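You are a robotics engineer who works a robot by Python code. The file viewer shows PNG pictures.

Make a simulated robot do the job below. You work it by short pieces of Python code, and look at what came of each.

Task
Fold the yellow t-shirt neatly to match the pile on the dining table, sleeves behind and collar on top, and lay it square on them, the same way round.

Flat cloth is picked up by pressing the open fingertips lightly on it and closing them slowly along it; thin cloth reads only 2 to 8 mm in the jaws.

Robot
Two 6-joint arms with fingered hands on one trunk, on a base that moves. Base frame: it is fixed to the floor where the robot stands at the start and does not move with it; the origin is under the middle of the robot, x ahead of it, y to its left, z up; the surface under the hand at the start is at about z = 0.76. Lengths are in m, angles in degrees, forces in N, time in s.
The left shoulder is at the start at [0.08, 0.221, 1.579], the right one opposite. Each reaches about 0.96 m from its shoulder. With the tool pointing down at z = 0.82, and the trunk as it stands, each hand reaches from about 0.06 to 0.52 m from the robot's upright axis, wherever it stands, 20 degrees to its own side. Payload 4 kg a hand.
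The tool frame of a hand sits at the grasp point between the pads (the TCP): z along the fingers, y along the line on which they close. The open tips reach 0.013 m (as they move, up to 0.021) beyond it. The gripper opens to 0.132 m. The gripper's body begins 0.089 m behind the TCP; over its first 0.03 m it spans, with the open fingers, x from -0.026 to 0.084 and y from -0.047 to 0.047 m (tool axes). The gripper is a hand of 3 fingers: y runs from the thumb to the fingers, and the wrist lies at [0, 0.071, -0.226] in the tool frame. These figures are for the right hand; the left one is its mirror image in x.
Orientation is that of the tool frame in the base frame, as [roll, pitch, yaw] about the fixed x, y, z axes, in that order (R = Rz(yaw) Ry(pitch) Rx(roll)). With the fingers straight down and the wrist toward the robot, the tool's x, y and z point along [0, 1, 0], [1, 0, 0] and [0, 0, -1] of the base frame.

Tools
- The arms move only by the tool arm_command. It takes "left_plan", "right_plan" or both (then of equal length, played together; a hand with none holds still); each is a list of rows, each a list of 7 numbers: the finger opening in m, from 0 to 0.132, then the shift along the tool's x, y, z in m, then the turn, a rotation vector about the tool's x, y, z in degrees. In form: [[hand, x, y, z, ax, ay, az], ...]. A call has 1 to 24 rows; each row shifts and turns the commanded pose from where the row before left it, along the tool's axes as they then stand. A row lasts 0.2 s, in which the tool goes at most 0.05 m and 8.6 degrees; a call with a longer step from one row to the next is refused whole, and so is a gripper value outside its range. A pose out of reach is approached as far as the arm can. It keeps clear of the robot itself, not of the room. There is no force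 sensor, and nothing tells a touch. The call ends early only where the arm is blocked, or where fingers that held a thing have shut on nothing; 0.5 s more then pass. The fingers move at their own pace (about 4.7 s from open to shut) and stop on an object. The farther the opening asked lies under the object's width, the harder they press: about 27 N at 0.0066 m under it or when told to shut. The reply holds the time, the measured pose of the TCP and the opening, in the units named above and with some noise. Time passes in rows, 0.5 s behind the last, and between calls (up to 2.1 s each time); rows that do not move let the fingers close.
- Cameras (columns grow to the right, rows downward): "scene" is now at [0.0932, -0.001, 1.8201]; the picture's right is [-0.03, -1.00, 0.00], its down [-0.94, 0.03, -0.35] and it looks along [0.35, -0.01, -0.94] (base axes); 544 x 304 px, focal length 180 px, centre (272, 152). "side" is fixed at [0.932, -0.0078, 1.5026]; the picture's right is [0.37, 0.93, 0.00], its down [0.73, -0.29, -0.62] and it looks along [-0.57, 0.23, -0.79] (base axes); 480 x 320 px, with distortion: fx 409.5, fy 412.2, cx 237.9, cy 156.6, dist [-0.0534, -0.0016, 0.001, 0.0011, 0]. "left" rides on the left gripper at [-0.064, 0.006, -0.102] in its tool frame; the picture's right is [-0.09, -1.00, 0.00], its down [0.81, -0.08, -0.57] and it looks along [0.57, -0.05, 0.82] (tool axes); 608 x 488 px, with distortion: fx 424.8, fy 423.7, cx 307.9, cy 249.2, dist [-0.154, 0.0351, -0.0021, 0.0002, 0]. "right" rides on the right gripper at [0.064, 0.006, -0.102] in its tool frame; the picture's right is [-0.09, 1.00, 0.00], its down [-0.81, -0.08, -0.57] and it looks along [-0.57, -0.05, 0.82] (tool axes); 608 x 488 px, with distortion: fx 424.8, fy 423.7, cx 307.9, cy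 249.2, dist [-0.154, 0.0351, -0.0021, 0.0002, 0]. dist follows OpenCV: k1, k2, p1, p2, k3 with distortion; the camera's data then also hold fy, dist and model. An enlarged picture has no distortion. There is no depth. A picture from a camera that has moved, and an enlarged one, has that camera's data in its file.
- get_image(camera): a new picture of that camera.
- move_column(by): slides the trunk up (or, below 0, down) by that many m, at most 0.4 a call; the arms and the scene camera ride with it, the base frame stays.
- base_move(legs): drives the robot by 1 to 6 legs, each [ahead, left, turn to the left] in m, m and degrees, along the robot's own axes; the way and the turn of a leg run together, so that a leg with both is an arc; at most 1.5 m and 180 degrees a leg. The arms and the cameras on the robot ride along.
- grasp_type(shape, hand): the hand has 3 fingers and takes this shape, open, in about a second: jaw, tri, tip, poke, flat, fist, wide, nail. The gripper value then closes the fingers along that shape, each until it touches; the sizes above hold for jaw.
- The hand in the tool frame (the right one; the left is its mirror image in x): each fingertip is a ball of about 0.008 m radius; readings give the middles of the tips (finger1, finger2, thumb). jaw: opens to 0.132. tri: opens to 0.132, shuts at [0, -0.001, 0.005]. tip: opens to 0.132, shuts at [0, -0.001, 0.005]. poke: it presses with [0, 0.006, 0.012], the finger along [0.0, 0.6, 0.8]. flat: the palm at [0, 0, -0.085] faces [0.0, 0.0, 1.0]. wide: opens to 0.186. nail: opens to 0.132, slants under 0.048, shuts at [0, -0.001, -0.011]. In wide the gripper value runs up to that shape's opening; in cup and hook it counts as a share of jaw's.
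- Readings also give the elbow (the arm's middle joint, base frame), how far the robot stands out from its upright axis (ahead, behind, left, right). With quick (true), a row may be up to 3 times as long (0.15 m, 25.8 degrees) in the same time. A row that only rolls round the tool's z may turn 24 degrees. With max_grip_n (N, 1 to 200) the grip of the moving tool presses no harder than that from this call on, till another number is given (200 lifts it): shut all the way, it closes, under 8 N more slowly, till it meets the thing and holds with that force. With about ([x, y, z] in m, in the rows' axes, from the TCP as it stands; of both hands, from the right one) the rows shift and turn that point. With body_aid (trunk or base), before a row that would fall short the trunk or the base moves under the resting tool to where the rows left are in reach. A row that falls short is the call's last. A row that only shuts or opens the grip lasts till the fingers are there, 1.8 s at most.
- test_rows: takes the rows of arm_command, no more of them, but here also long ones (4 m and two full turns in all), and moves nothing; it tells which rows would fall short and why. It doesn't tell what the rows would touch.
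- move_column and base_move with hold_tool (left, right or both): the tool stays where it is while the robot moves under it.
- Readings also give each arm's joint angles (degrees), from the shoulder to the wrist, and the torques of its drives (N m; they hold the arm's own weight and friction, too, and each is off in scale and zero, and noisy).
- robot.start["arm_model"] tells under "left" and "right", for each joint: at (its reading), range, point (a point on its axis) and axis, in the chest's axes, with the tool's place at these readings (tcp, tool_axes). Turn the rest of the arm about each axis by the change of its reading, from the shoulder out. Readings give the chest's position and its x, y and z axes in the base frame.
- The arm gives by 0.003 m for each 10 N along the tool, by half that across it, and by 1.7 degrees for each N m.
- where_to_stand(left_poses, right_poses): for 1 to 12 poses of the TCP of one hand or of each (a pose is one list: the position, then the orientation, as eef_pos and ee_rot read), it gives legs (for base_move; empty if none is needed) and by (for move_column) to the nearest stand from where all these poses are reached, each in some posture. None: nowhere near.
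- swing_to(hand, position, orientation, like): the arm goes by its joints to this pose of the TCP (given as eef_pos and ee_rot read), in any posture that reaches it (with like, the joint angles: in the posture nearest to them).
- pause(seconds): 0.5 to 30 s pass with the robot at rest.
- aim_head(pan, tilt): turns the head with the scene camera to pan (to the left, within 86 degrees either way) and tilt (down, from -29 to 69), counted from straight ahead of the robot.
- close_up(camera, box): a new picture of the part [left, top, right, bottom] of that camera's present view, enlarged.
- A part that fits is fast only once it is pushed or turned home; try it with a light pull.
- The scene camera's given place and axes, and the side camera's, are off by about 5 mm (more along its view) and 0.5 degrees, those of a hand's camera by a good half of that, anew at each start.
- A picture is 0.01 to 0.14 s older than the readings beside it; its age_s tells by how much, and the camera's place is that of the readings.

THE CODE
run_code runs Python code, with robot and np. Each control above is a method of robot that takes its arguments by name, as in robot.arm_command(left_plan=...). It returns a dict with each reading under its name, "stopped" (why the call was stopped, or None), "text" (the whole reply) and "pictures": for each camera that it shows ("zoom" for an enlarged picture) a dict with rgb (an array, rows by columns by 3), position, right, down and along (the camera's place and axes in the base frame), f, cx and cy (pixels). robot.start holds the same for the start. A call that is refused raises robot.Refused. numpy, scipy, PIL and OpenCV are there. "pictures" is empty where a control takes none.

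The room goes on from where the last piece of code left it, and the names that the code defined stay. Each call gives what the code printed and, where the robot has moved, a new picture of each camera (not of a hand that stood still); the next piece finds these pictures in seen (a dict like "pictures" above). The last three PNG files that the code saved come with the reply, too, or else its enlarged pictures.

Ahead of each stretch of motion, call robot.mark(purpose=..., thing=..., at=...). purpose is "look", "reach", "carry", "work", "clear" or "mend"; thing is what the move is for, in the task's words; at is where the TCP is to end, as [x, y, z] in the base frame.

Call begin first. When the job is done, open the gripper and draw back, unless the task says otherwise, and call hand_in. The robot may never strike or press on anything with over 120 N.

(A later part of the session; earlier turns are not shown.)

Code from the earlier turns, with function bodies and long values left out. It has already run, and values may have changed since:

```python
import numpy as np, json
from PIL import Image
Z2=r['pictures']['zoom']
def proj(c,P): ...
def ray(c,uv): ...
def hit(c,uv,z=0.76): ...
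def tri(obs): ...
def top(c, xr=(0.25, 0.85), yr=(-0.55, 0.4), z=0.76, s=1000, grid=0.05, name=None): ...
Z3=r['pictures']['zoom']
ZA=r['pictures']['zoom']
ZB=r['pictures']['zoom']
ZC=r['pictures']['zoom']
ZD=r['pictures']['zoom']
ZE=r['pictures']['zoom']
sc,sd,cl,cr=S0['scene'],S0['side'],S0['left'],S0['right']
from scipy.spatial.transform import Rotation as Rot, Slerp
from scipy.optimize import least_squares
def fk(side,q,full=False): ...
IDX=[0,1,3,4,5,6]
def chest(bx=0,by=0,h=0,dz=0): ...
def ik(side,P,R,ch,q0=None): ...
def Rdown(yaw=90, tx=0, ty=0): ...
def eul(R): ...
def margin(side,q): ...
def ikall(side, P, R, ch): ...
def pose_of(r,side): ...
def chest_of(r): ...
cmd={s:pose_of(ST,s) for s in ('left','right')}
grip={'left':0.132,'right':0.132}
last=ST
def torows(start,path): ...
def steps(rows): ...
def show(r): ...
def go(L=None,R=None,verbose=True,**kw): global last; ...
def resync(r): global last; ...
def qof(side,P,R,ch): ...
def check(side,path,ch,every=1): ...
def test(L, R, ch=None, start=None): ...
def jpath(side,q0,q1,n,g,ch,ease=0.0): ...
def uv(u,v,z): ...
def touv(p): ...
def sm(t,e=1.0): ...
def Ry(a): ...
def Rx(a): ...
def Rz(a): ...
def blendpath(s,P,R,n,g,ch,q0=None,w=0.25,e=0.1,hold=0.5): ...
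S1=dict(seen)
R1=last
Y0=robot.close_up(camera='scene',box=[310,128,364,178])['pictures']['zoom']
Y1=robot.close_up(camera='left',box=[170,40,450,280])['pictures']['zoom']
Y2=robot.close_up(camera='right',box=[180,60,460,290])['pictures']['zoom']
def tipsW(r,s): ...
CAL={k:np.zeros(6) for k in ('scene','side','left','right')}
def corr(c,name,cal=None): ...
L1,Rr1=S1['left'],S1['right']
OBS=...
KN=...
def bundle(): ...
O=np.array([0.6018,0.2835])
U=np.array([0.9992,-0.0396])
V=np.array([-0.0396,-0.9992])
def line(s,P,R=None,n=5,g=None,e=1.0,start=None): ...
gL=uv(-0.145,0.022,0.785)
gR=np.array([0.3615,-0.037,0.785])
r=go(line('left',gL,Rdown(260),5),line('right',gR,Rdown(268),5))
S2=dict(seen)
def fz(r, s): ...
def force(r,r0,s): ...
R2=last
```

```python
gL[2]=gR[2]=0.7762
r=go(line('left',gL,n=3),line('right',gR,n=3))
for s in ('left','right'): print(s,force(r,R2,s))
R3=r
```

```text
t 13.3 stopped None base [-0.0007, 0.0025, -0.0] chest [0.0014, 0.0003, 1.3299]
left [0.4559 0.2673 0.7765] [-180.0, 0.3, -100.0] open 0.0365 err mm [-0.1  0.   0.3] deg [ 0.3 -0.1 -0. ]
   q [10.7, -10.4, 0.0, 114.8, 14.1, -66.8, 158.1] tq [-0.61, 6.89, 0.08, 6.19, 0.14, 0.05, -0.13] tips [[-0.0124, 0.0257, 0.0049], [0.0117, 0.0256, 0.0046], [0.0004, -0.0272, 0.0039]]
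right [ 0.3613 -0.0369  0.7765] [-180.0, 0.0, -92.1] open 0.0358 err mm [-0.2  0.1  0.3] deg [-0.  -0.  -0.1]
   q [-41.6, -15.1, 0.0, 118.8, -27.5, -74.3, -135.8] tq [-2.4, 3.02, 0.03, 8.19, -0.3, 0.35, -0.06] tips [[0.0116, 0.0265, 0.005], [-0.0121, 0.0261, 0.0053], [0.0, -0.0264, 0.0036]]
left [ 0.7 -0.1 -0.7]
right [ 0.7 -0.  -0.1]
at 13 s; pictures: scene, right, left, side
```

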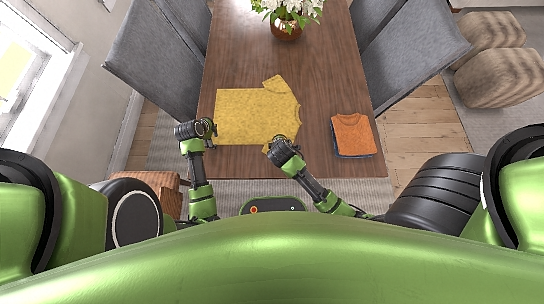

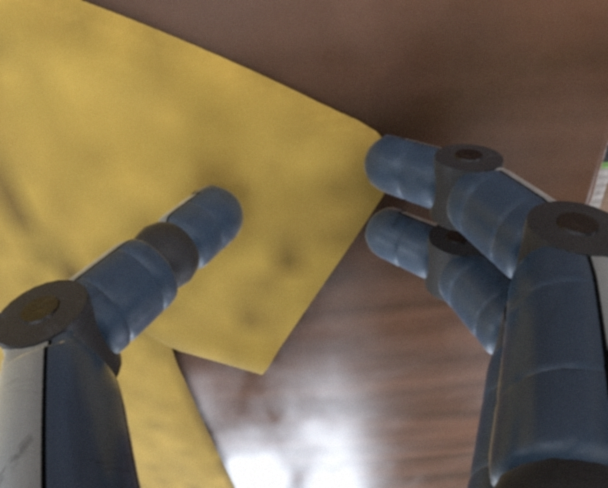

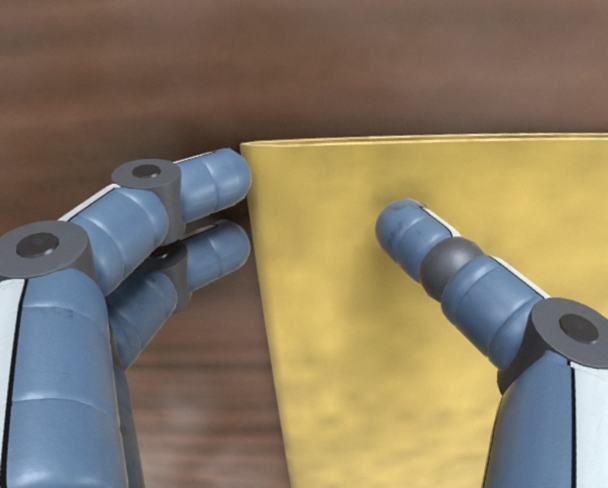

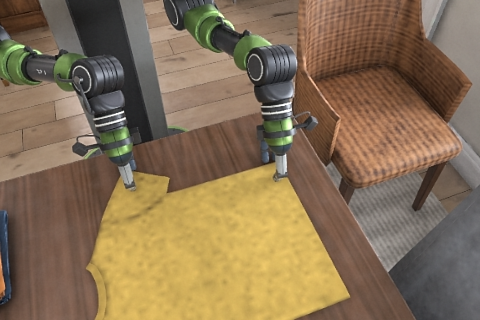

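```python
gL[2]=gR[2]=0.7732
r=go(line('left',gL,n=2),line('right',gR,n=2))
for s in ('left','right'): print(s,force(r,R2,s),force(r,R3,s))
R4=r
Y=robot.close_up(camera='left',box=[170,90,450,300])['pictures']['zoom']
```

```text
t 14.2 stopped None base [-0.0007, 0.0025, -0.0] chest [0.0006, 0.0, 1.33]
left [0.4563 0.2675 0.7754] [-179.7, 0.3, -100.0] open 0.0367 err mm [0.3 0.2 2.2] deg [ 0.2 -0.3 -0. ]
   q [10.8, -10.5, 0.0, 114.5, 14.3, -66.2, 157.9] tq [0.01, 5.52, -0.46, 5.27, 0.04, -0.25, -0.3] tips [[-0.0124, 0.0257, 0.0049], [0.0117, 0.0256, 0.0046], [0.0004, -0.0272, 0.0039]]
right [ 0.3613 -0.0368  0.7749] [-179.9, 0.0, -92.1] open 0.0384 err mm [-0.2  0.2  1.7] deg [-0.  -0.1 -0.1]
   q [-41.7, -15.1, 0.0, 118.5, -27.6, -74.0, -135.6] tq [-2.29, 2.86, 0.0, 6.51, 0.03, 0.15, -0.05] tips [[0.0116, 0.0265, 0.005], [-0.0121, 0.0261, 0.0053], [0.0003, -0.0273, 0.003]]
left [ 1.5 -0.5  1.3] [ 0.7 -0.4  2.1]
right [ 1.1 -0.5  3.4] [ 0.4 -0.5  3.5]
at 15 s; pictures: scene, right, side, 035_zoom.png
```

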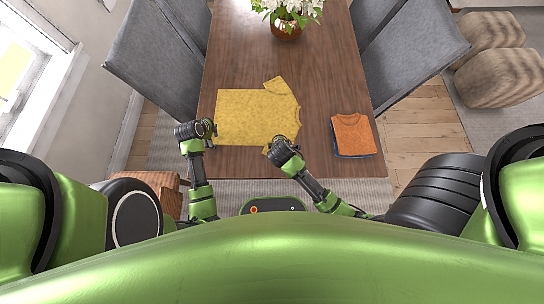

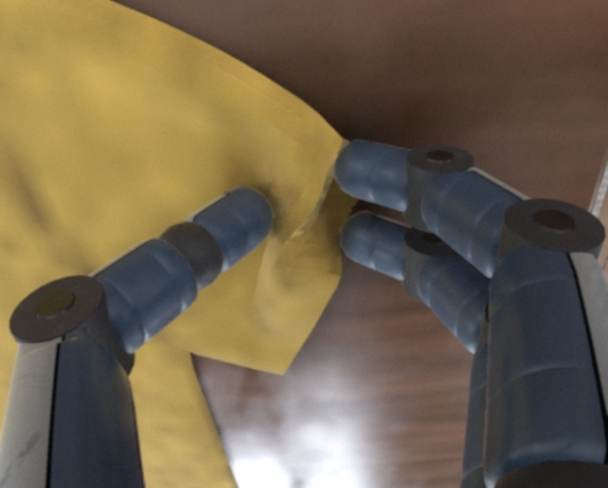

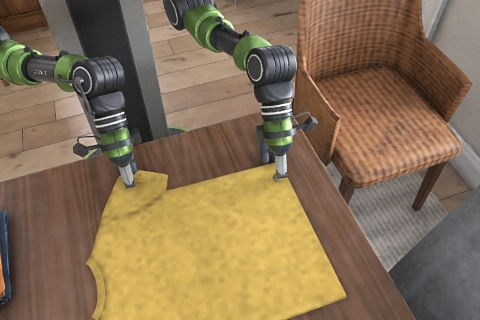

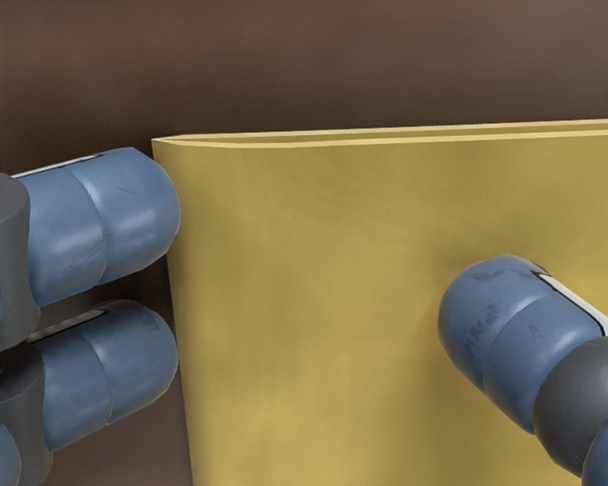

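```python
print(R4['text'])
r=robot.get_image(camera='right');print(r['text'])
Y=robot.close_up(camera='right',box=[170,90,450,300])['pictures']['zoom']
Y=robot.close_up(camera='scene',box=[195,60,385,180])['pictures']['zoom']
top(corr(Y,'scene'),xr=(0.27,0.9),yr=(-0.25,0.37),z=0.766,s=1400,name='a.png');
Image.fromarray(r['pictures']['right']['rgb']).save('b.png')
```

```text
t: 14.2
left_eef_pos: [0.4563, 0.2675, 0.7754]
left_ee_rot: [-179.7, 0.3, -100.0]
left_opening: 0.0367
left_shape: jaw
left_fingertips: [[-0.0124, 0.0257, 0.0049], [0.0117, 0.0256, 0.0046], [0.0004, -0.0272, 0.0039]]
left_joint angles: [10.8, -10.5, 0.0, 114.5, 14.3, -66.2, 157.9]
left_joint torques: [0.01, 5.52, -0.46, 5.27, 0.04, -0.25, -0.3]
left_elbow: [0.05, 0.215, 0.946]
right_eef_pos: [0.3613, -0.0368, 0.7749]
right_ee_rot: [-179.9, 0.0, -92.1]
right_opening: 0.0384
right_shape: jaw
right_fingertips: [[0.0116, 0.0265, 0.005], [-0.0121, 0.0261, 0.0053], [0.0003, -0.0273, 0.003]]
right_joint angles: [-41.7, -15.1, 0.0, 118.5, -27.6, -74.0, -135.6]
right_joint torques: [-2.29, 2.86, 0.0, 6.51, 0.03, 0.15, -0.05]
right_elbow: [0.034, -0.261, 0.95]
left joints allow a turn about the tool's z of: [80.0, -10.0]
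right joints allow a turn about the tool's z of: [60.0, -30.0]
trunk travel left (down, up): [-0.572, 0.268]
robot x, y, heading: [-0.0007, 0.0025, -0.0]
stands out: [0.52, 0.29, 0.36, 0.34]
chest position: [0.0006, 0.0, 1.33]
chest axes: [[1.0, 0.0, -0.0005], [0.0, 1.0, 0.0], [0.0005, 0.0, 1.0]]
head pan, tilt: [-1.9, 69.4]
taken
at 15 s; pictures: a.png, b.png
```

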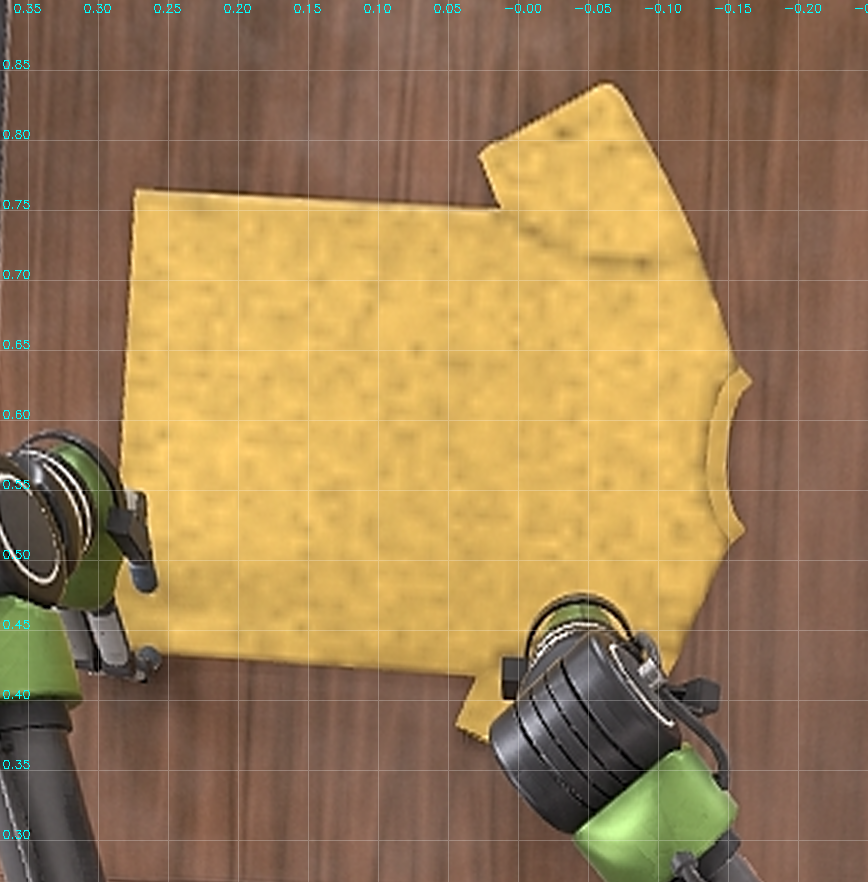

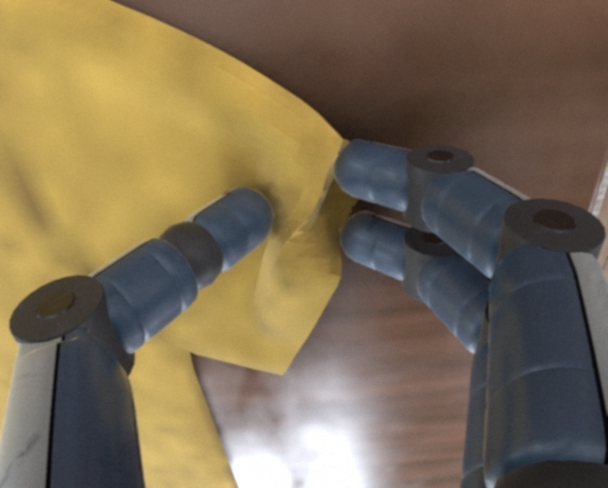

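```python
def pinch(s,g0,dirn,n,wait=0,dz=0,step=0.005,frac=0.5,gend=0.003):
    p0,R=cmd[s];out=[];d=np.r_[dirn[:2],0]/np.linalg.norm(dirn[:2])
    for i in range(1,n+1):
        g=max(0,g0-step*max(0,i-wait))
        if g<0.003: g=0
        t=(g0-max(g,gend))
        out.append((p0+d*t*frac+[0,0,dz*t/(g0-gend)],R,g))
    return out
yl=-cmd['left'][1][:,1];yr=-cmd['right'][1][:,1]
robot.mark(purpose='reach',thing='yellow t-shirt, pinch near hem corner and near sleeve',at=[0.37,-0.037,0.774])
r=go(pinch('left',0.036,yl,9,dz=0.0005),pinch('right',0.021,yr,9,dz=0.0005))
for s in ('left','right'): print(s,force(r,R2,s))
```

```text
t 17.0 stopped None base [-0.0007, 0.0025, -0.0] chest [0.0013, 0.0003, 1.3299]
left [0.472  0.2645 0.7741] [180.0, 0.2, -100.0] open 0.0106 err mm [-0.3  0.1  0.4] deg [ 0.2 -0.   0. ]
   q [9.7, -8.0, 0.0, 112.2, 13.5, -66.4, 159.1] tq [0.02, 8.33, 0.47, 5.88, 0.25, 0.11, -0.24] tips [[-0.0117, 0.0075, 0.0025], [0.0123, 0.0067, 0.003], [-0.0004, -0.0054, -0.0011]]
right [ 0.3705 -0.0371  0.7734] [-180.0, 0.0, -92.1] open 0.0101 err mm [ 0.   0.2 -0.3] deg [-0.  -0.  -0.1]
   q [-40.4, -14.1, 0.0, 117.5, -26.9, -73.4, -136.8] tq [-1.96, 3.89, 0.14, 8.02, -0.28, 0.26, -0.13] tips [[0.0117, 0.0072, 0.003], [-0.012, 0.0068, 0.0032], [-0.0001, -0.0048, -0.0011]]
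left [ 0.3 -0.  -1. ]
right [ 1.1  0.2 -0.6]
at 17 s; pictures: scene, right, left, side
```

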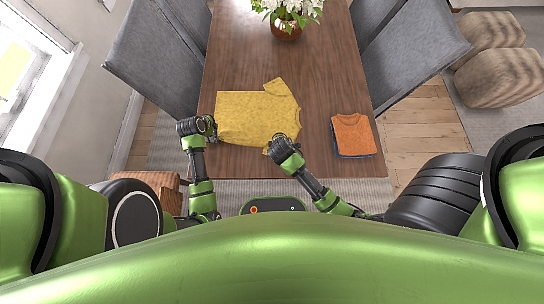

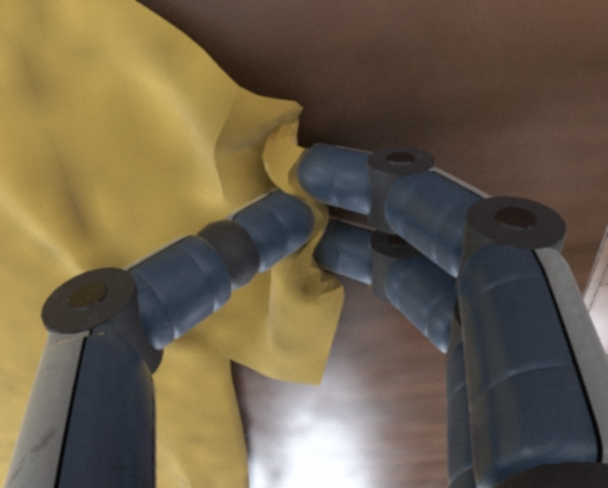

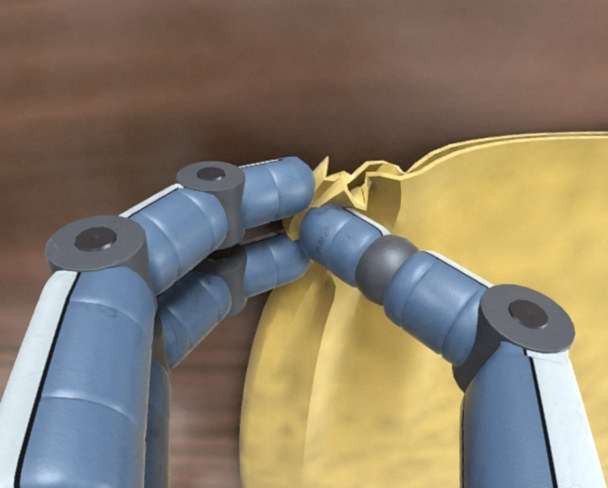

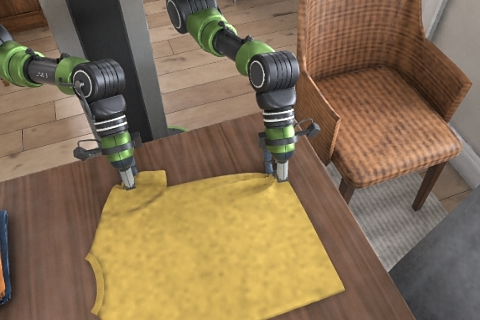

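```python
Ya=robot.close_up(camera='left',box=[220,110,440,290])['pictures']['zoom']
Yb=robot.close_up(camera='right',box=[190,70,440,310])['pictures']['zoom']
Y=robot.close_up(camera='scene',box=[195,60,385,180])['pictures']['zoom']
top(corr(Y,'scene'),xr=(0.27,0.9),yr=(-0.25,0.37),z=0.766,s=1400,name='a.png');
Image.fromarray(np.hstack([Ya['rgb'],Yb['rgb']])).save('b.png')
top(corr(seen['side'],'side'),xr=(0.27,0.9),yr=(-0.25,0.37),z=0.766,s=1400,name='c.png');
```

```text
at 17 s; pictures: a.png, b.png, c.png
```

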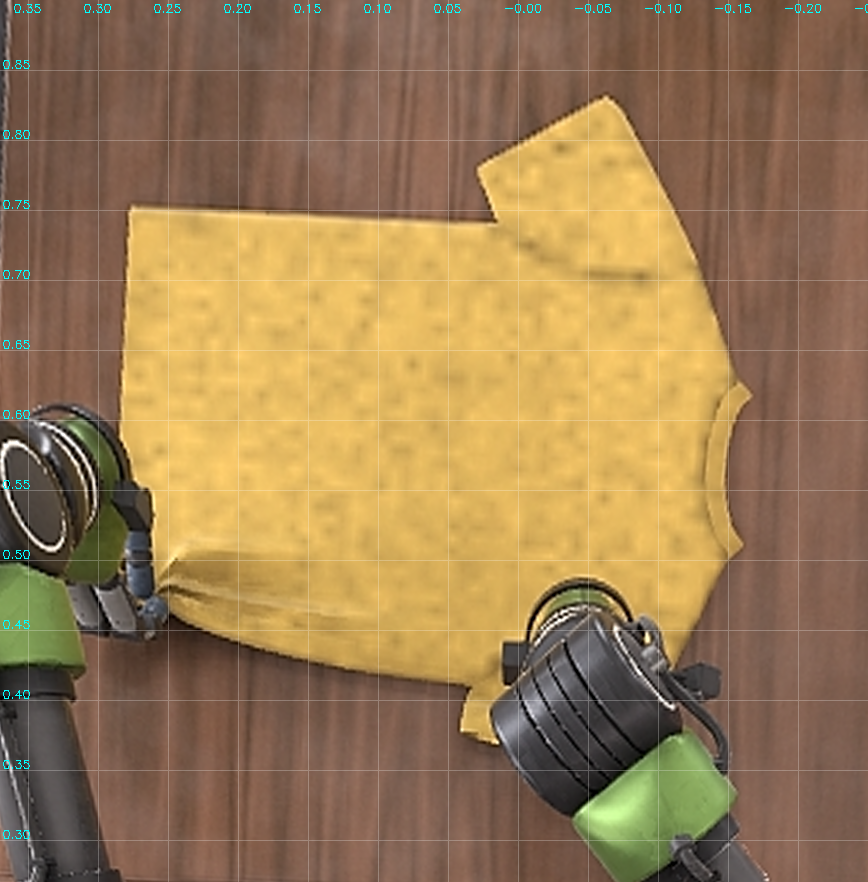

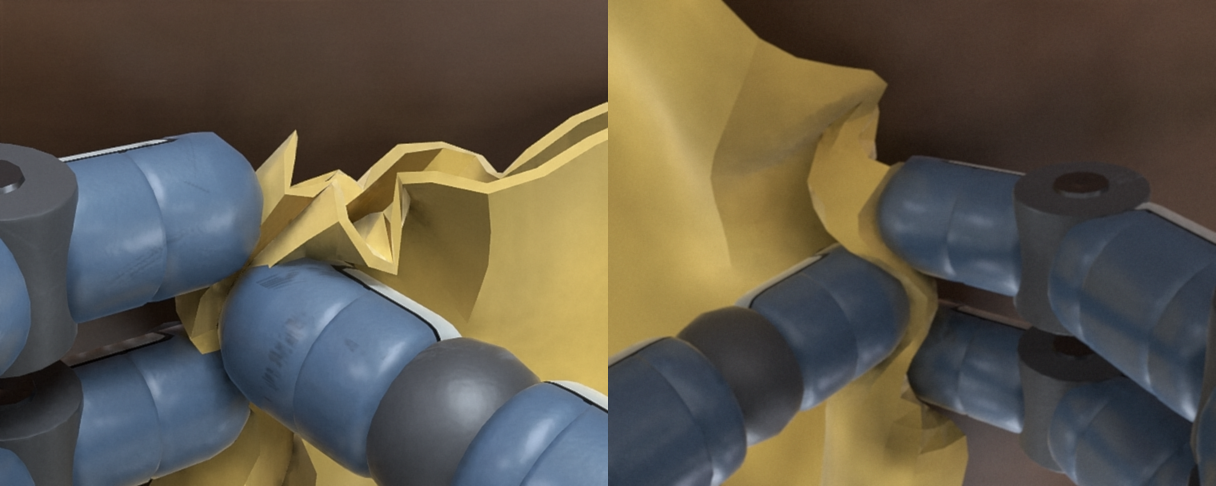

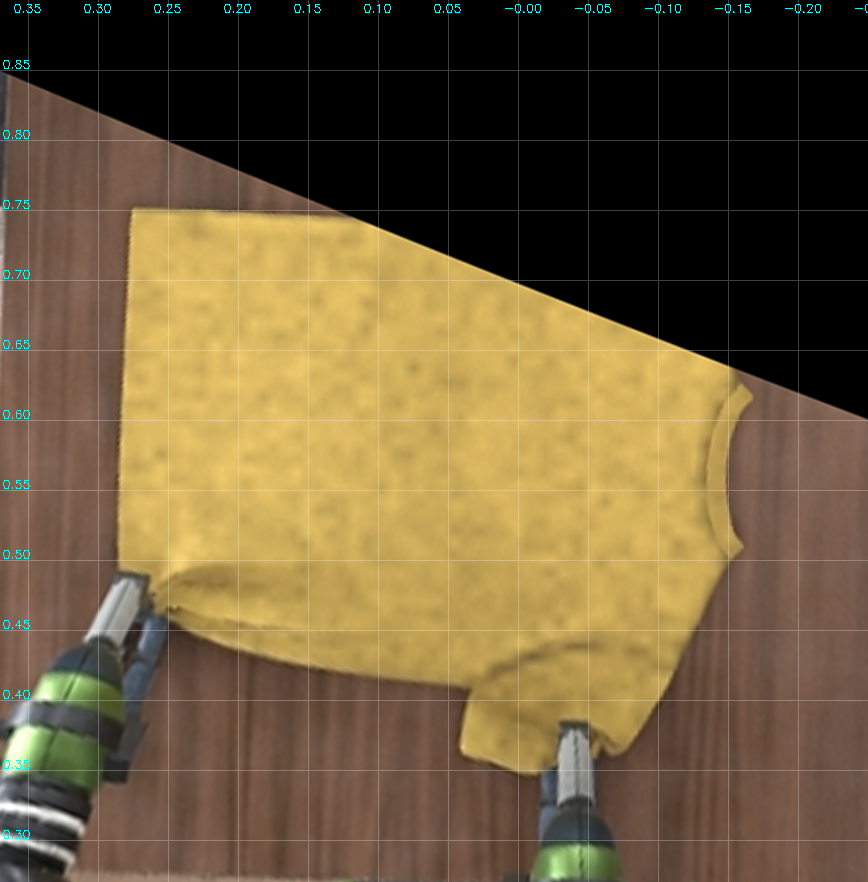

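```python
def setframe(o,ang):
    global O,U,V
    O=np.array(o);a=np.radians(ang);U=np.array([np.cos(a),-np.sin(a)]);V=np.array([-np.sin(a),-np.cos(a)])
setframe([0.585,0.2825],2.8)
from scipy.interpolate import CubicSpline, PchipInterpolator
def spl(s,wps,n,e=0.5,ts=None):
    # wps: list of (P,R,g); smooth path from the commanded pose through them
    Ps=[cmd[s][0]]+[np.array(w[0],float) for w in wps];Rs=[cmd[s][1]]+[w[1] for w in wps];gs=[grip[s]]+[w[2] for w in wps]
    ts=np.linspace(0,1,len(Ps)) if ts is None else np.r_[0,ts]
    f=PchipInterpolator(ts,np.array(Ps));sl=Slerp(ts,Rot.from_matrix(np.array(Rs)))
    out=[]
    for i in range(1,n+1):
        t=min(1,sm(i/n,e));out.append((f(t),sl(t).as_matrix(),float(np.interp(t,ts,gs))))
    return out
print(touv(cmd['left'][0]),touv(cmd['right'][0]))
vL=touv(cmd['left'][0])[1];vR=touv(cmd['right'][0])[1]
robot.mark(purpose='work',thing='yellow t-shirt, fold the near side over',at=list(uv(-0.105,vR,0.878)))
r=go(spl('left',[(uv(-0.109,vL,0.795),Rdown(260),0),(uv(-0.095,vL,0.812),Ry(8)@Rdown(260),0)],10),
     spl('right',[(uv(-0.175,vR,0.835),Rdown(268),0),(uv(-0.105,vR,0.878),Ry(8)@Rdown(268),0)],10))
```

```text
[-0.1117  0.0236] [-0.1986  0.3299]
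t 19.8 stopped None base [-0.0007, 0.0025, -0.0] chest [0.0024, 0.0006, 1.3299]
left [0.4885 0.2638 0.8125] [172.0, -1.3, -99.9] open 0.0106 err mm [-0.5  0.2  0.5] deg [0.1 0.1 0. ]
   q [8.4, 0.6, 0.0, 111.2, 10.7, -81.4, 163.4] tq [-0.84, 11.51, 0.06, 6.71, 0.1, 0.01, -0.29] tips [[-0.0117, 0.0075, 0.0025], [0.0123, 0.0067, 0.003], [-0.0004, -0.0054, -0.0011]]
right [ 0.464  -0.0412  0.8775] [171.8, -0.2, -92.1] open 0.0096 err mm [-0.   0.7 -0.5] deg [ 0.1  0.2 -0.1]
   q [-27.8, 6.4, 0.0, 115.8, -15.4, -93.7, -155.2] tq [-2.08, 10.97, 0.12, 7.88, -0.24, 0.4, -0.08] tips [[0.0117, 0.0072, 0.003], [-0.012, 0.0068, 0.0032], [-0.0003, -0.0048, -0.0003]]
at 20 s; pictures: scene, right, left, side
```

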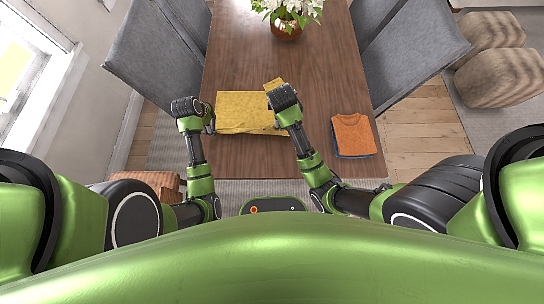

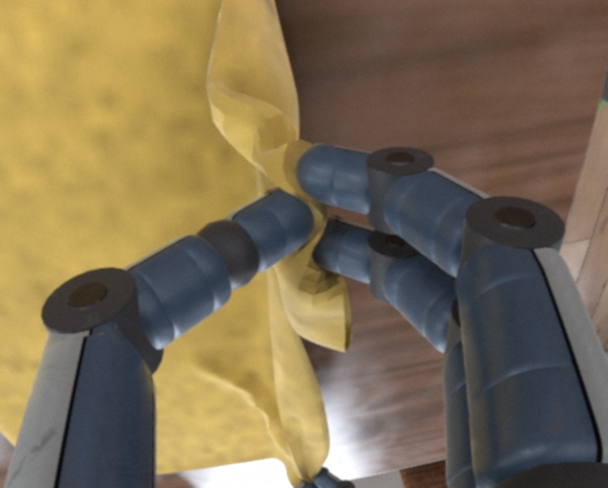

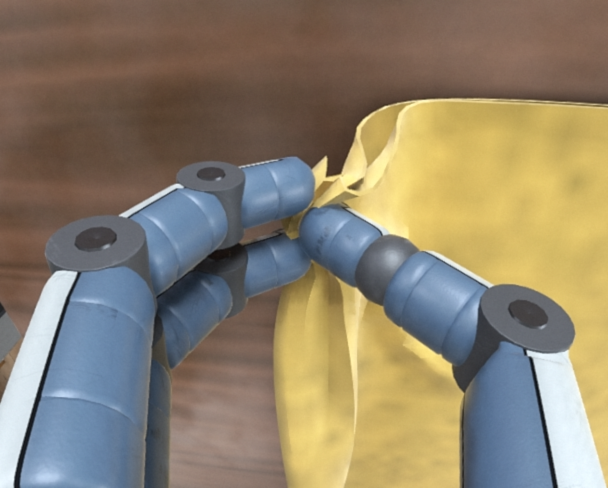

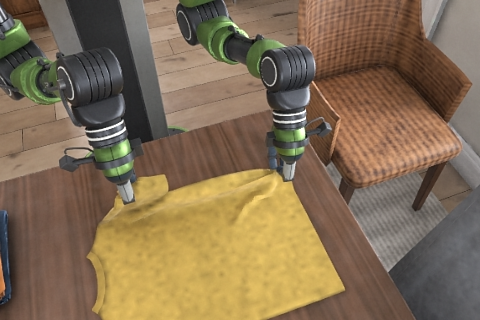

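```python
def views(box=[195,60,385,180],sbox=None,xr=(0.27,0.9),yr=(-0.25,0.37),z=0.766,s=1400):
    Y=robot.close_up(camera='scene',box=box)['pictures']['zoom']
    top(corr(Y,'scene'),xr=xr,yr=yr,z=z,s=s,name='a.png');return Y
Y=views()
Ya=robot.close_up(camera='left',box=[240,70,480,270])['pictures']['zoom']
Ys=robot.close_up(camera='side',box=[70,130,330,290])['pictures']['zoom']
Image.fromarray(Ya['rgb']).save('b.png');Image.fromarray(Ys['rgb']).resize((960,640),Image.BICUBIC).save('c.png')
```

```text
at 24 s; pictures: a.png, b.png, c.png
```

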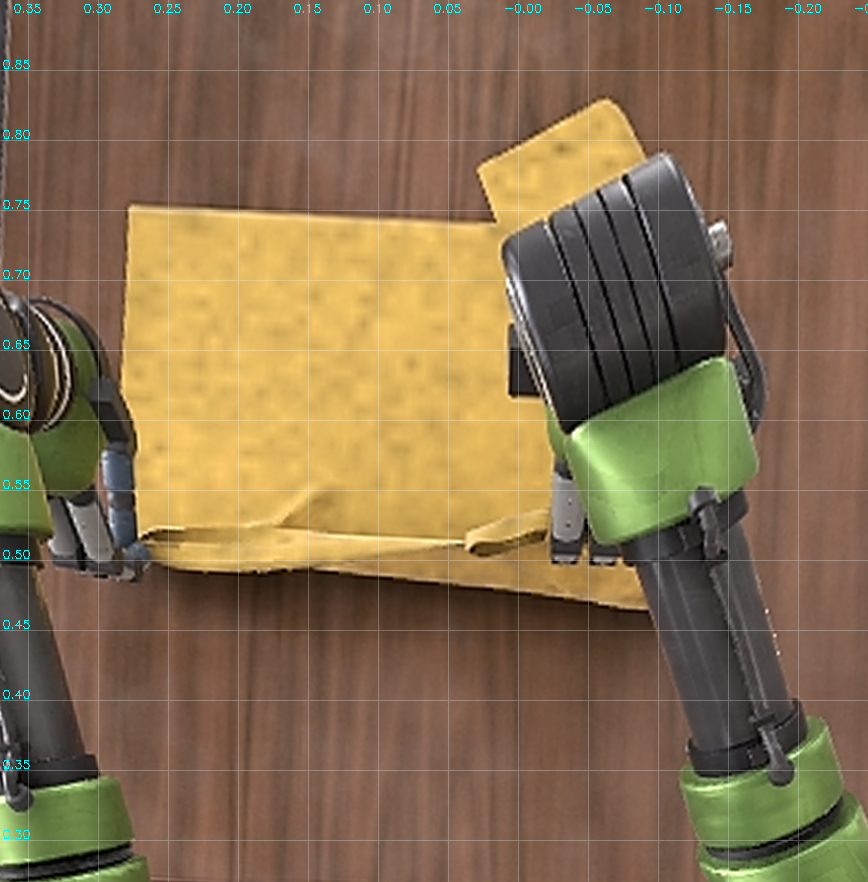

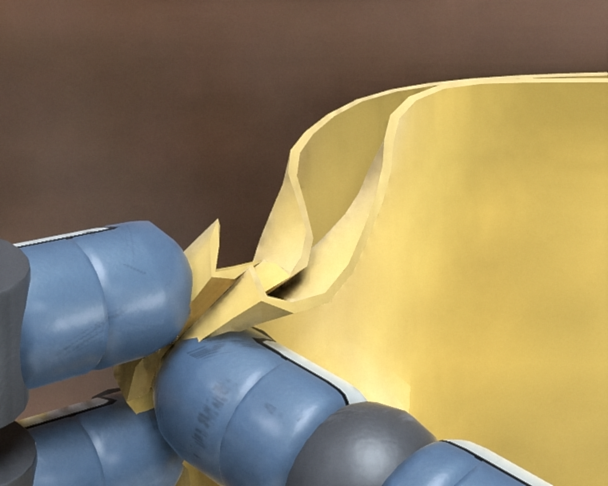

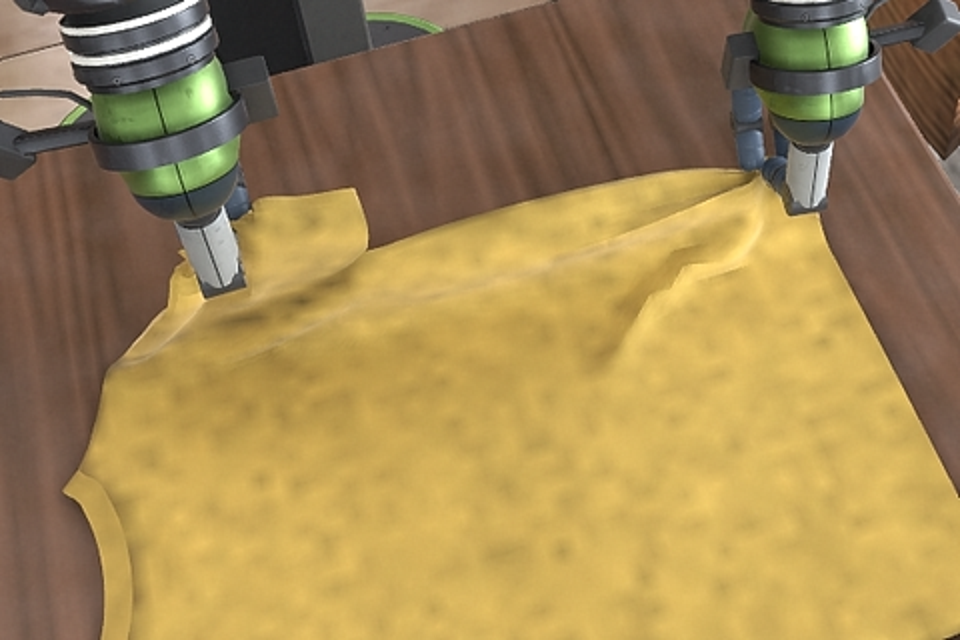

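```python
robot.mark(purpose='work',thing='yellow t-shirt, fold the near side over',at=list(uv(0.03,vR,0.787)))
pL=spl('left',[(uv(-0.068,vL,0.808),Ry(15)@Rdown(260),0),(uv(-0.052,vL,0.787),Ry(20)@Rdown(260),0)],12)
pR=spl('right',[(uv(-0.02,vR,0.85),Ry(15)@Rdown(268),0),(uv(0.03,vR,0.787),Ry(20)@Rdown(268),0)],12)
print(min(qof('left',p,r,chest_of(last))[1] for p,r,g in pL),min(qof('right',p,r,chest_of(last))[1] for p,r,g in pR))
r=go(pL,pR)
Y=views()
Ys=robot.close_up(camera='side',box=[70,160,330,320])['pictures']['zoom']
Image.fromarray(Ys['rgb']).resize((960,640),Image.BICUBIC).save('c.png')
```

```text
6.387325321904939 12.104667769211147
t 27.6 stopped None base [-0.0007, 0.0025, -0.0] chest [0.004, 0.0007, 1.3299]
left [0.5321 0.2618 0.7873] [160.5, -3.2, -99.4] open 0.0084 err mm [0.2 0.3 0.3] deg [ 0.2 -0.2  0. ]
   q [6.4, 13.2, 0.0, 91.7, 8.3, -85.8, 165.5] tq [-0.02, 15.44, -0.31, 6.45, 0.04, -0.17, -0.23] tips [[-0.0117, 0.0075, 0.0025], [0.0123, 0.0067, 0.003], [-0.0007, -0.0062, 0.0005]]
right [ 0.5989 -0.0481  0.787 ] [160.0, -0.8, -91.8] open 0.0096 err mm [ 0.1  0.4 -0. ] deg [-0.1  0.   0.1]
   q [-18.4, 28.2, 0.0, 69.3, -7.6, -78.9, -159.7] tq [-1.75, 17.36, -0.01, 8.05, -0.12, 0.24, -0.11] tips [[0.0117, 0.0072, 0.003], [-0.012, 0.0068, 0.0032], [-0.0003, -0.0048, -0.0003]]
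at 28 s; pictures: scene, right, left, side, a.png, c.png
```

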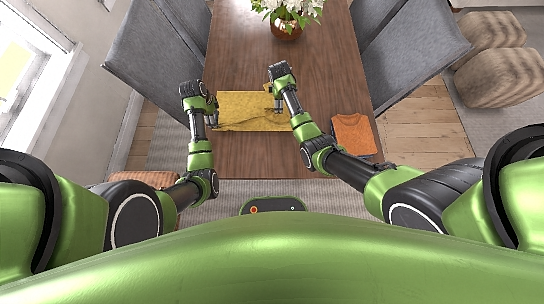

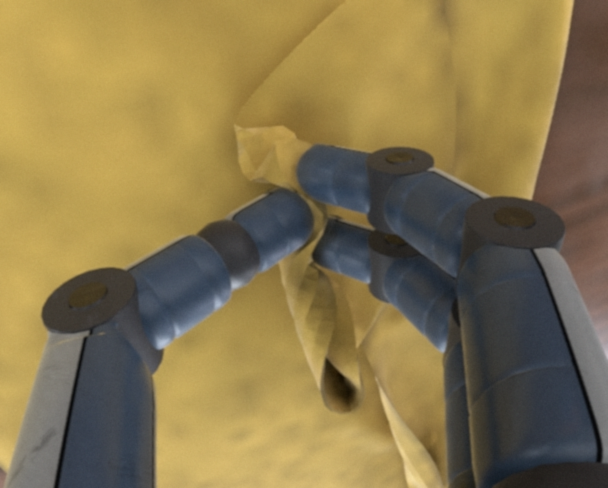

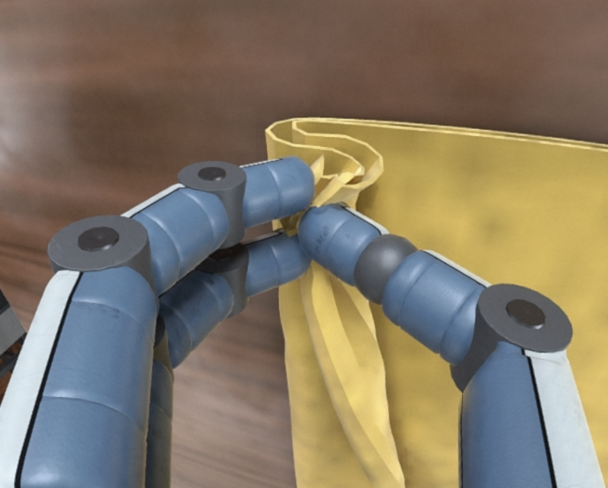

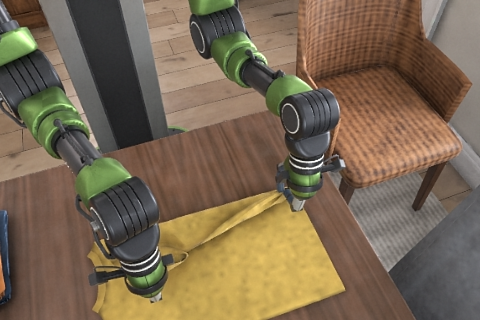

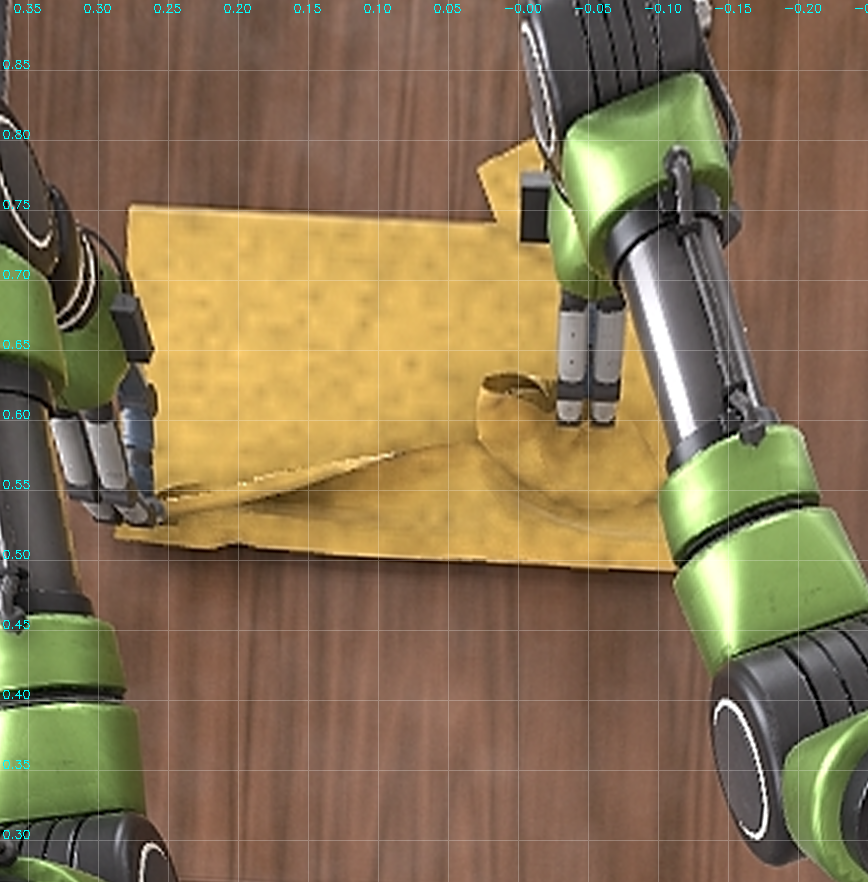

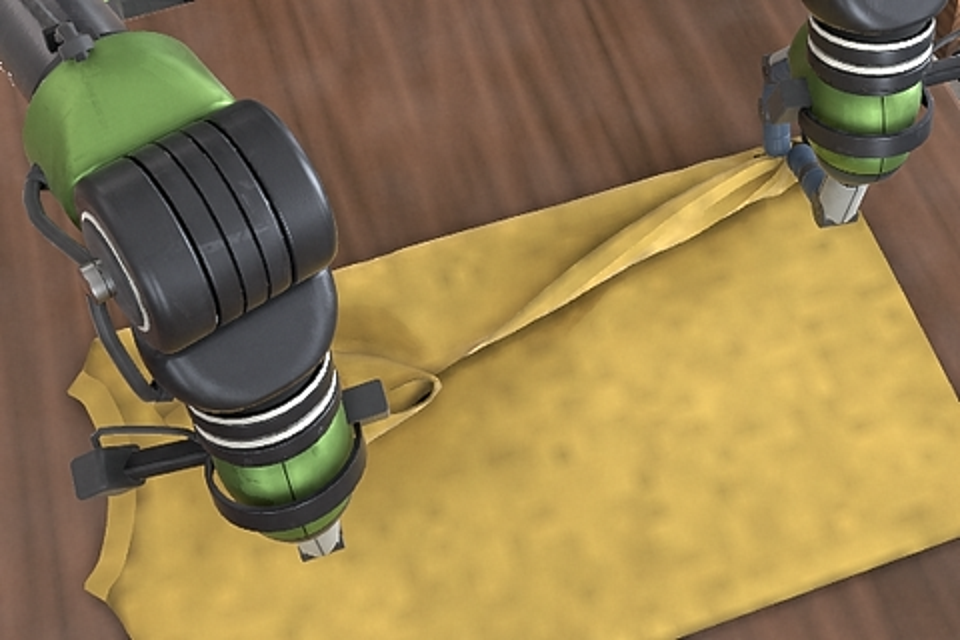

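```python
robot.mark(purpose='work',thing='yellow t-shirt, set the near fold to the width of the pile',at=list(uv(0.004,vR,0.787)))
pL=spl('left',[(uv(-0.082,vL,0.795),Ry(22)@Rdown(260),0),(uv(-0.072,vL,0.787),Ry(22)@Rdown(260),0)],10)
pR=spl('right',[(uv(-0.025,vR,0.822),Ry(20)@Rdown(268),0),(uv(0.004,vR,0.787),Ry(20)@Rdown(268),0)],10)
r=go(pL,pR)
Y=views()
Ys=robot.close_up(camera='side',box=[70,160,330,320])['pictures']['zoom']
Image.fromarray(Ys['rgb']).resize((960,640),Image.BICUBIC).save('c.png')
```

```text
t 30.4 stopped None base [-0.0007, 0.0025, -0.0] chest [0.0035, 0.0007, 1.3299]
left [0.5115 0.2625 0.7871] [158.4, -3.5, -99.3] open 0.0084 err mm [-0.4  0.   0.1] deg [ 0.2 -0.1 -0. ]
   q [6.7, 11.4, 0.0, 94.0, 8.2, -88.4, 165.6] tq [0.08, 13.45, 0.09, 6.44, 0.08, -0.28, -0.15] tips [[-0.0117, 0.0075, 0.0025], [0.0123, 0.0067, 0.003], [-0.0007, -0.0062, 0.0005]]
right [ 0.5729 -0.0465  0.7869] [160.0, -0.8, -91.8] open 0.0096 err mm [ 0.   0.7 -0.1] deg [-0.1  0.   0.1]
   q [-19.4, 24.1, 0.0, 75.9, -7.9, -81.3, -159.0] tq [-1.99, 15.76, -0.01, 8.56, -0.14, 0.23, -0.1] tips [[0.0117, 0.0072, 0.003], [-0.012, 0.0068, 0.0032], [-0.0003, -0.0048, -0.0003]]
at 30 s; pictures: scene, right, left, side, a.png, c.png
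```

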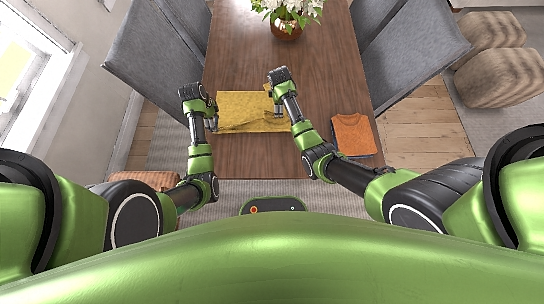

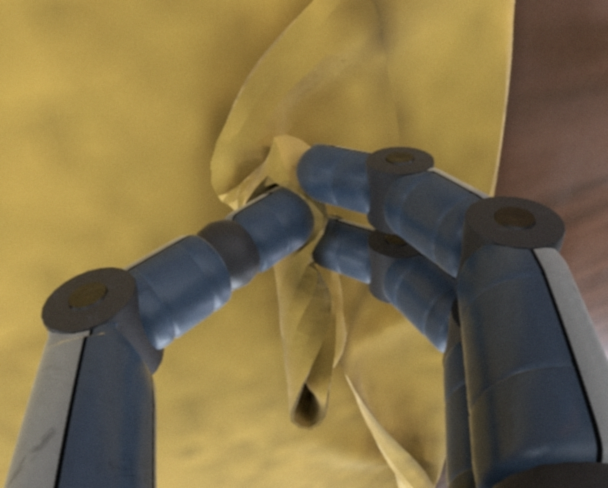

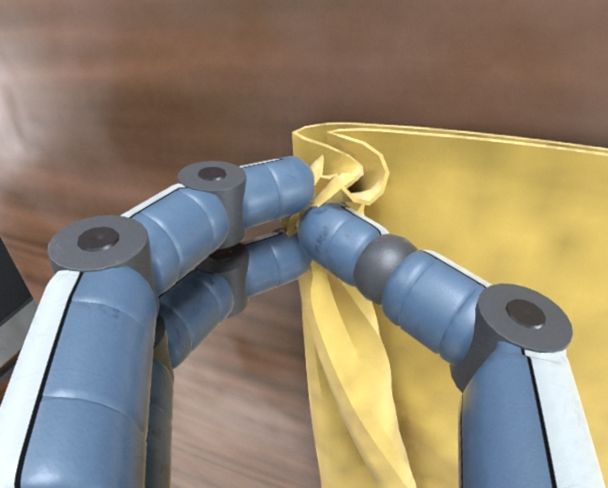

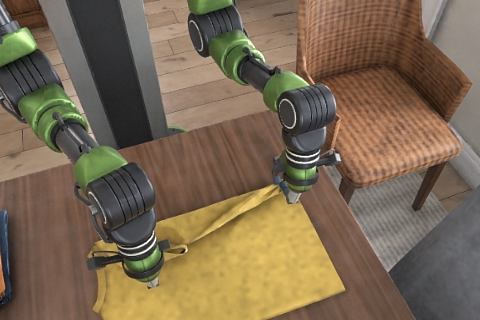

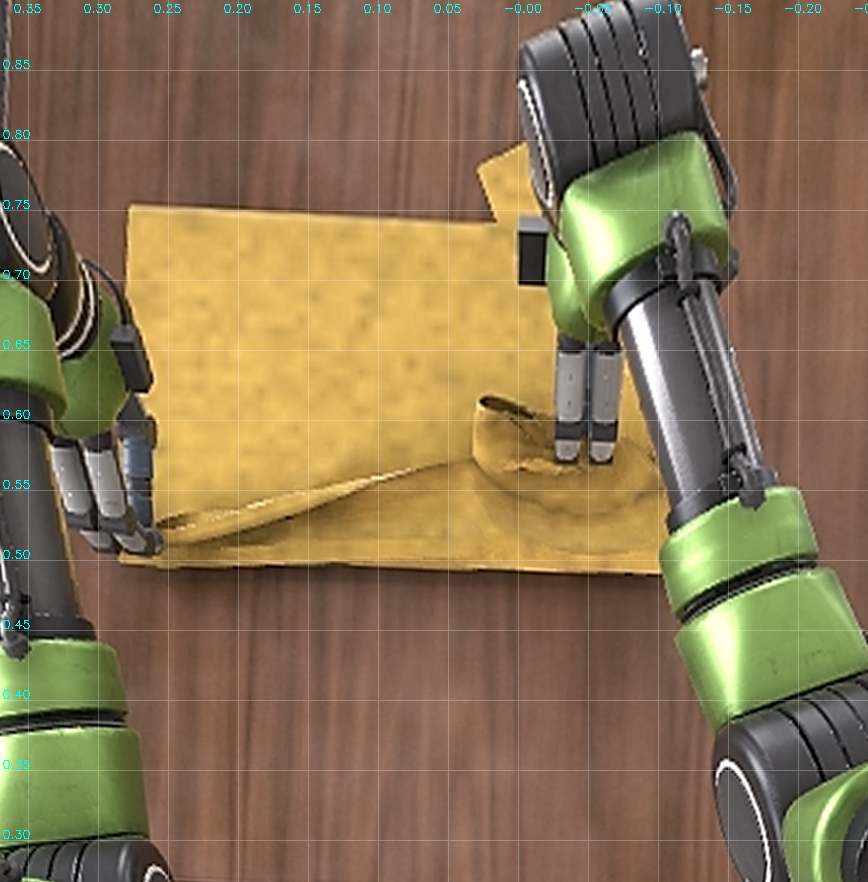

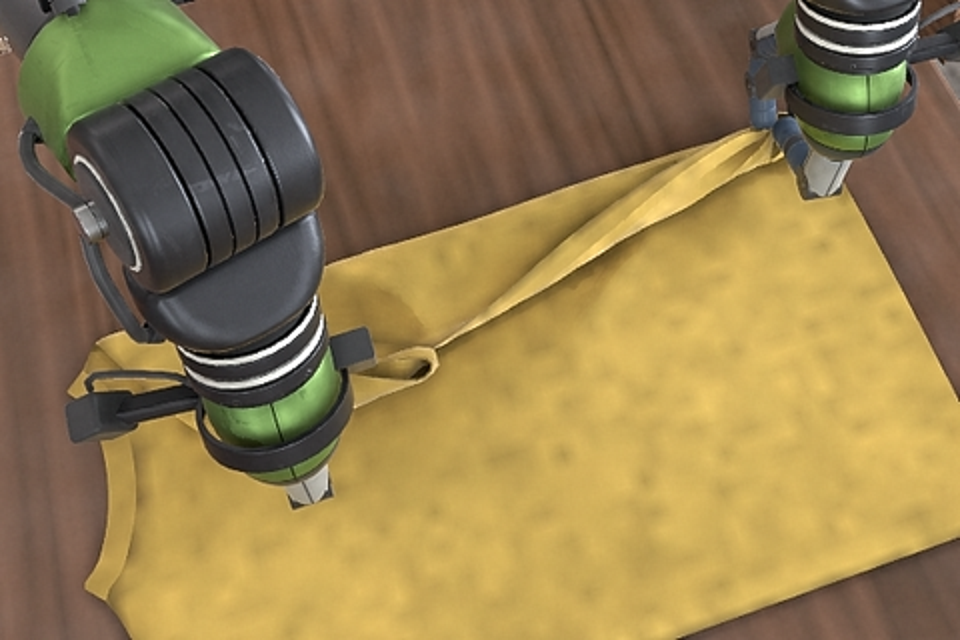

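```python
Yc=corr(Ys,'side')
for n,p in [('fold sh',(98,339)),('fold mid',(330,264)),('fold 2',(560,190)),('fold hem',(745,130)),('col n',(67,390)),('col f',(84,585)),('edge',(690,635)),('edge',(955,540))]:
    for z in (0.766,0.772):
        h=hit(Yc,np.array(p)/2,z);print(n,z,h,touv(h))
c=corr(seen['right'],'right')
for p in [(515,2),(510,80),(497,190)]: print(p,touv(hit(c,p,0.768)))
c=corr(seen['left'],'left')
for p in [(292,132),(303,300),(318,485)]: print(p,touv(hit(c,p,0.768)))
```

```text
fold sh 0.766 [ 0.4829 -0.1355  0.766 ] [-0.0815  0.4224]
fold sh 0.772 [ 0.4866 -0.1344  0.772 ] [-0.0779  0.4212]
fold mid 0.766 [ 0.4854 -0.0065  0.766 ] [-0.0854  0.2935]
fold mid 0.772 [ 0.489  -0.0065  0.772 ] [-0.0818  0.2933]
fold 2 0.766 [0.4882 0.1305 0.766 ] [-0.0893  0.1566]
fold 2 0.772 [0.4918 0.1293 0.772 ] [-0.0856  0.1575]
fold hem 0.766 [0.4903 0.248  0.766 ] [-0.093   0.0391]
fold hem 0.772 [0.4938 0.246  0.772 ] [-0.0893  0.0409]
col n 0.766 [ 0.5067 -0.1558  0.766 ] [-0.0568  0.4416]
col n 0.772 [ 0.5101 -0.1546  0.772 ] [-0.0535  0.4402]
col f 0.766 [ 0.613  -0.1643  0.766 ] [0.0498 0.4449]
col f 0.772 [ 0.6156 -0.1631  0.772 ] [0.0523 0.4435]
edge 0.766 [0.7454 0.1008 0.766 ] [0.1691 0.1736]
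edge 0.772 [0.7469 0.1    0.772 ] [0.1706 0.1744]
edge 0.766 [0.753  0.2412 0.766 ] [0.1698 0.0331]
edge 0.772 [0.7544 0.2391 0.772 ] [0.1713 0.035 ]
(515, 2) [-0.0824  0.3793]
(510, 80) [-0.0846  0.3527]
(497, 190) [-0.0867  0.3073]
(292, 132) [-0.0859  0.0035]
(303, 300) [-0.0857  0.0722]
(318, 485) [-0.0835  0.2398]
at 30 s; pictures: none, as the robot has not moved
```

```python
robot.mark(purpose='work',thing='yellow t-shirt, let the near flap lie flat',at=list(uv(0.035,vR,0.789)))
pL=spl('left',[(uv(-0.040,vL,0.787),Ry(3)@Rdown(260),0.045)],9,e=0)
pR=spl('right',[(uv(0.035,vR,0.789),Ry(3)@Rdown(268),0.045)],9,e=0)
pL=[(p,r,max(g,0.012)) for p,r,g in pL];pR=[(p,r,max(g,0.012)) for p,r,g in pR]
r=go(pL,pR)
Y=views()
Ys=robot.close_up(camera='side',box=[70,160,330,320])['pictures']['zoom']
Image.fromarray(Ys['rgb']).resize((960,640),Image.BICUBIC).save('c.png')
```

```text
t 32.8 stopped None base [-0.0007, 0.0025, -0.0] chest [0.0032, 0.0007, 1.3299]
left [0.5437 0.2612 0.7877] [177.1, -0.2, -99.9] open 0.0446 err mm [-0.2  0.3  0.7] deg [ 0.3 -0.1  0.1]
   q [7.2, 4.5, 0.0, 101.7, 10.9, -70.6, 162.7] tq [0.2, 12.02, 0.13, 7.2, 0.18, 0.13, -0.38] tips [[-0.0119, 0.0314, 0.0053], [0.0119, 0.03, 0.0056], [0.0002, -0.0322, 0.0042]]
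right [ 0.6047 -0.0483  0.7896] [177.0, -0.4, -92.0] open 0.0446 err mm [0.9 0.4 0.6] deg [-0.3  0.  -0. ]
   q [-20.7, 18.2, 0.0, 83.9, -14.9, -67.9, -156.0] tq [-2.13, 14.51, 0.04, 8.82, -0.28, 0.53, -0.09] tips [[0.0121, 0.0299, 0.0047], [-0.0121, 0.0305, 0.0047], [-0.0005, -0.0305, 0.0043]]
at 33 s; pictures: scene, right, left, side, a.png, c.png
```

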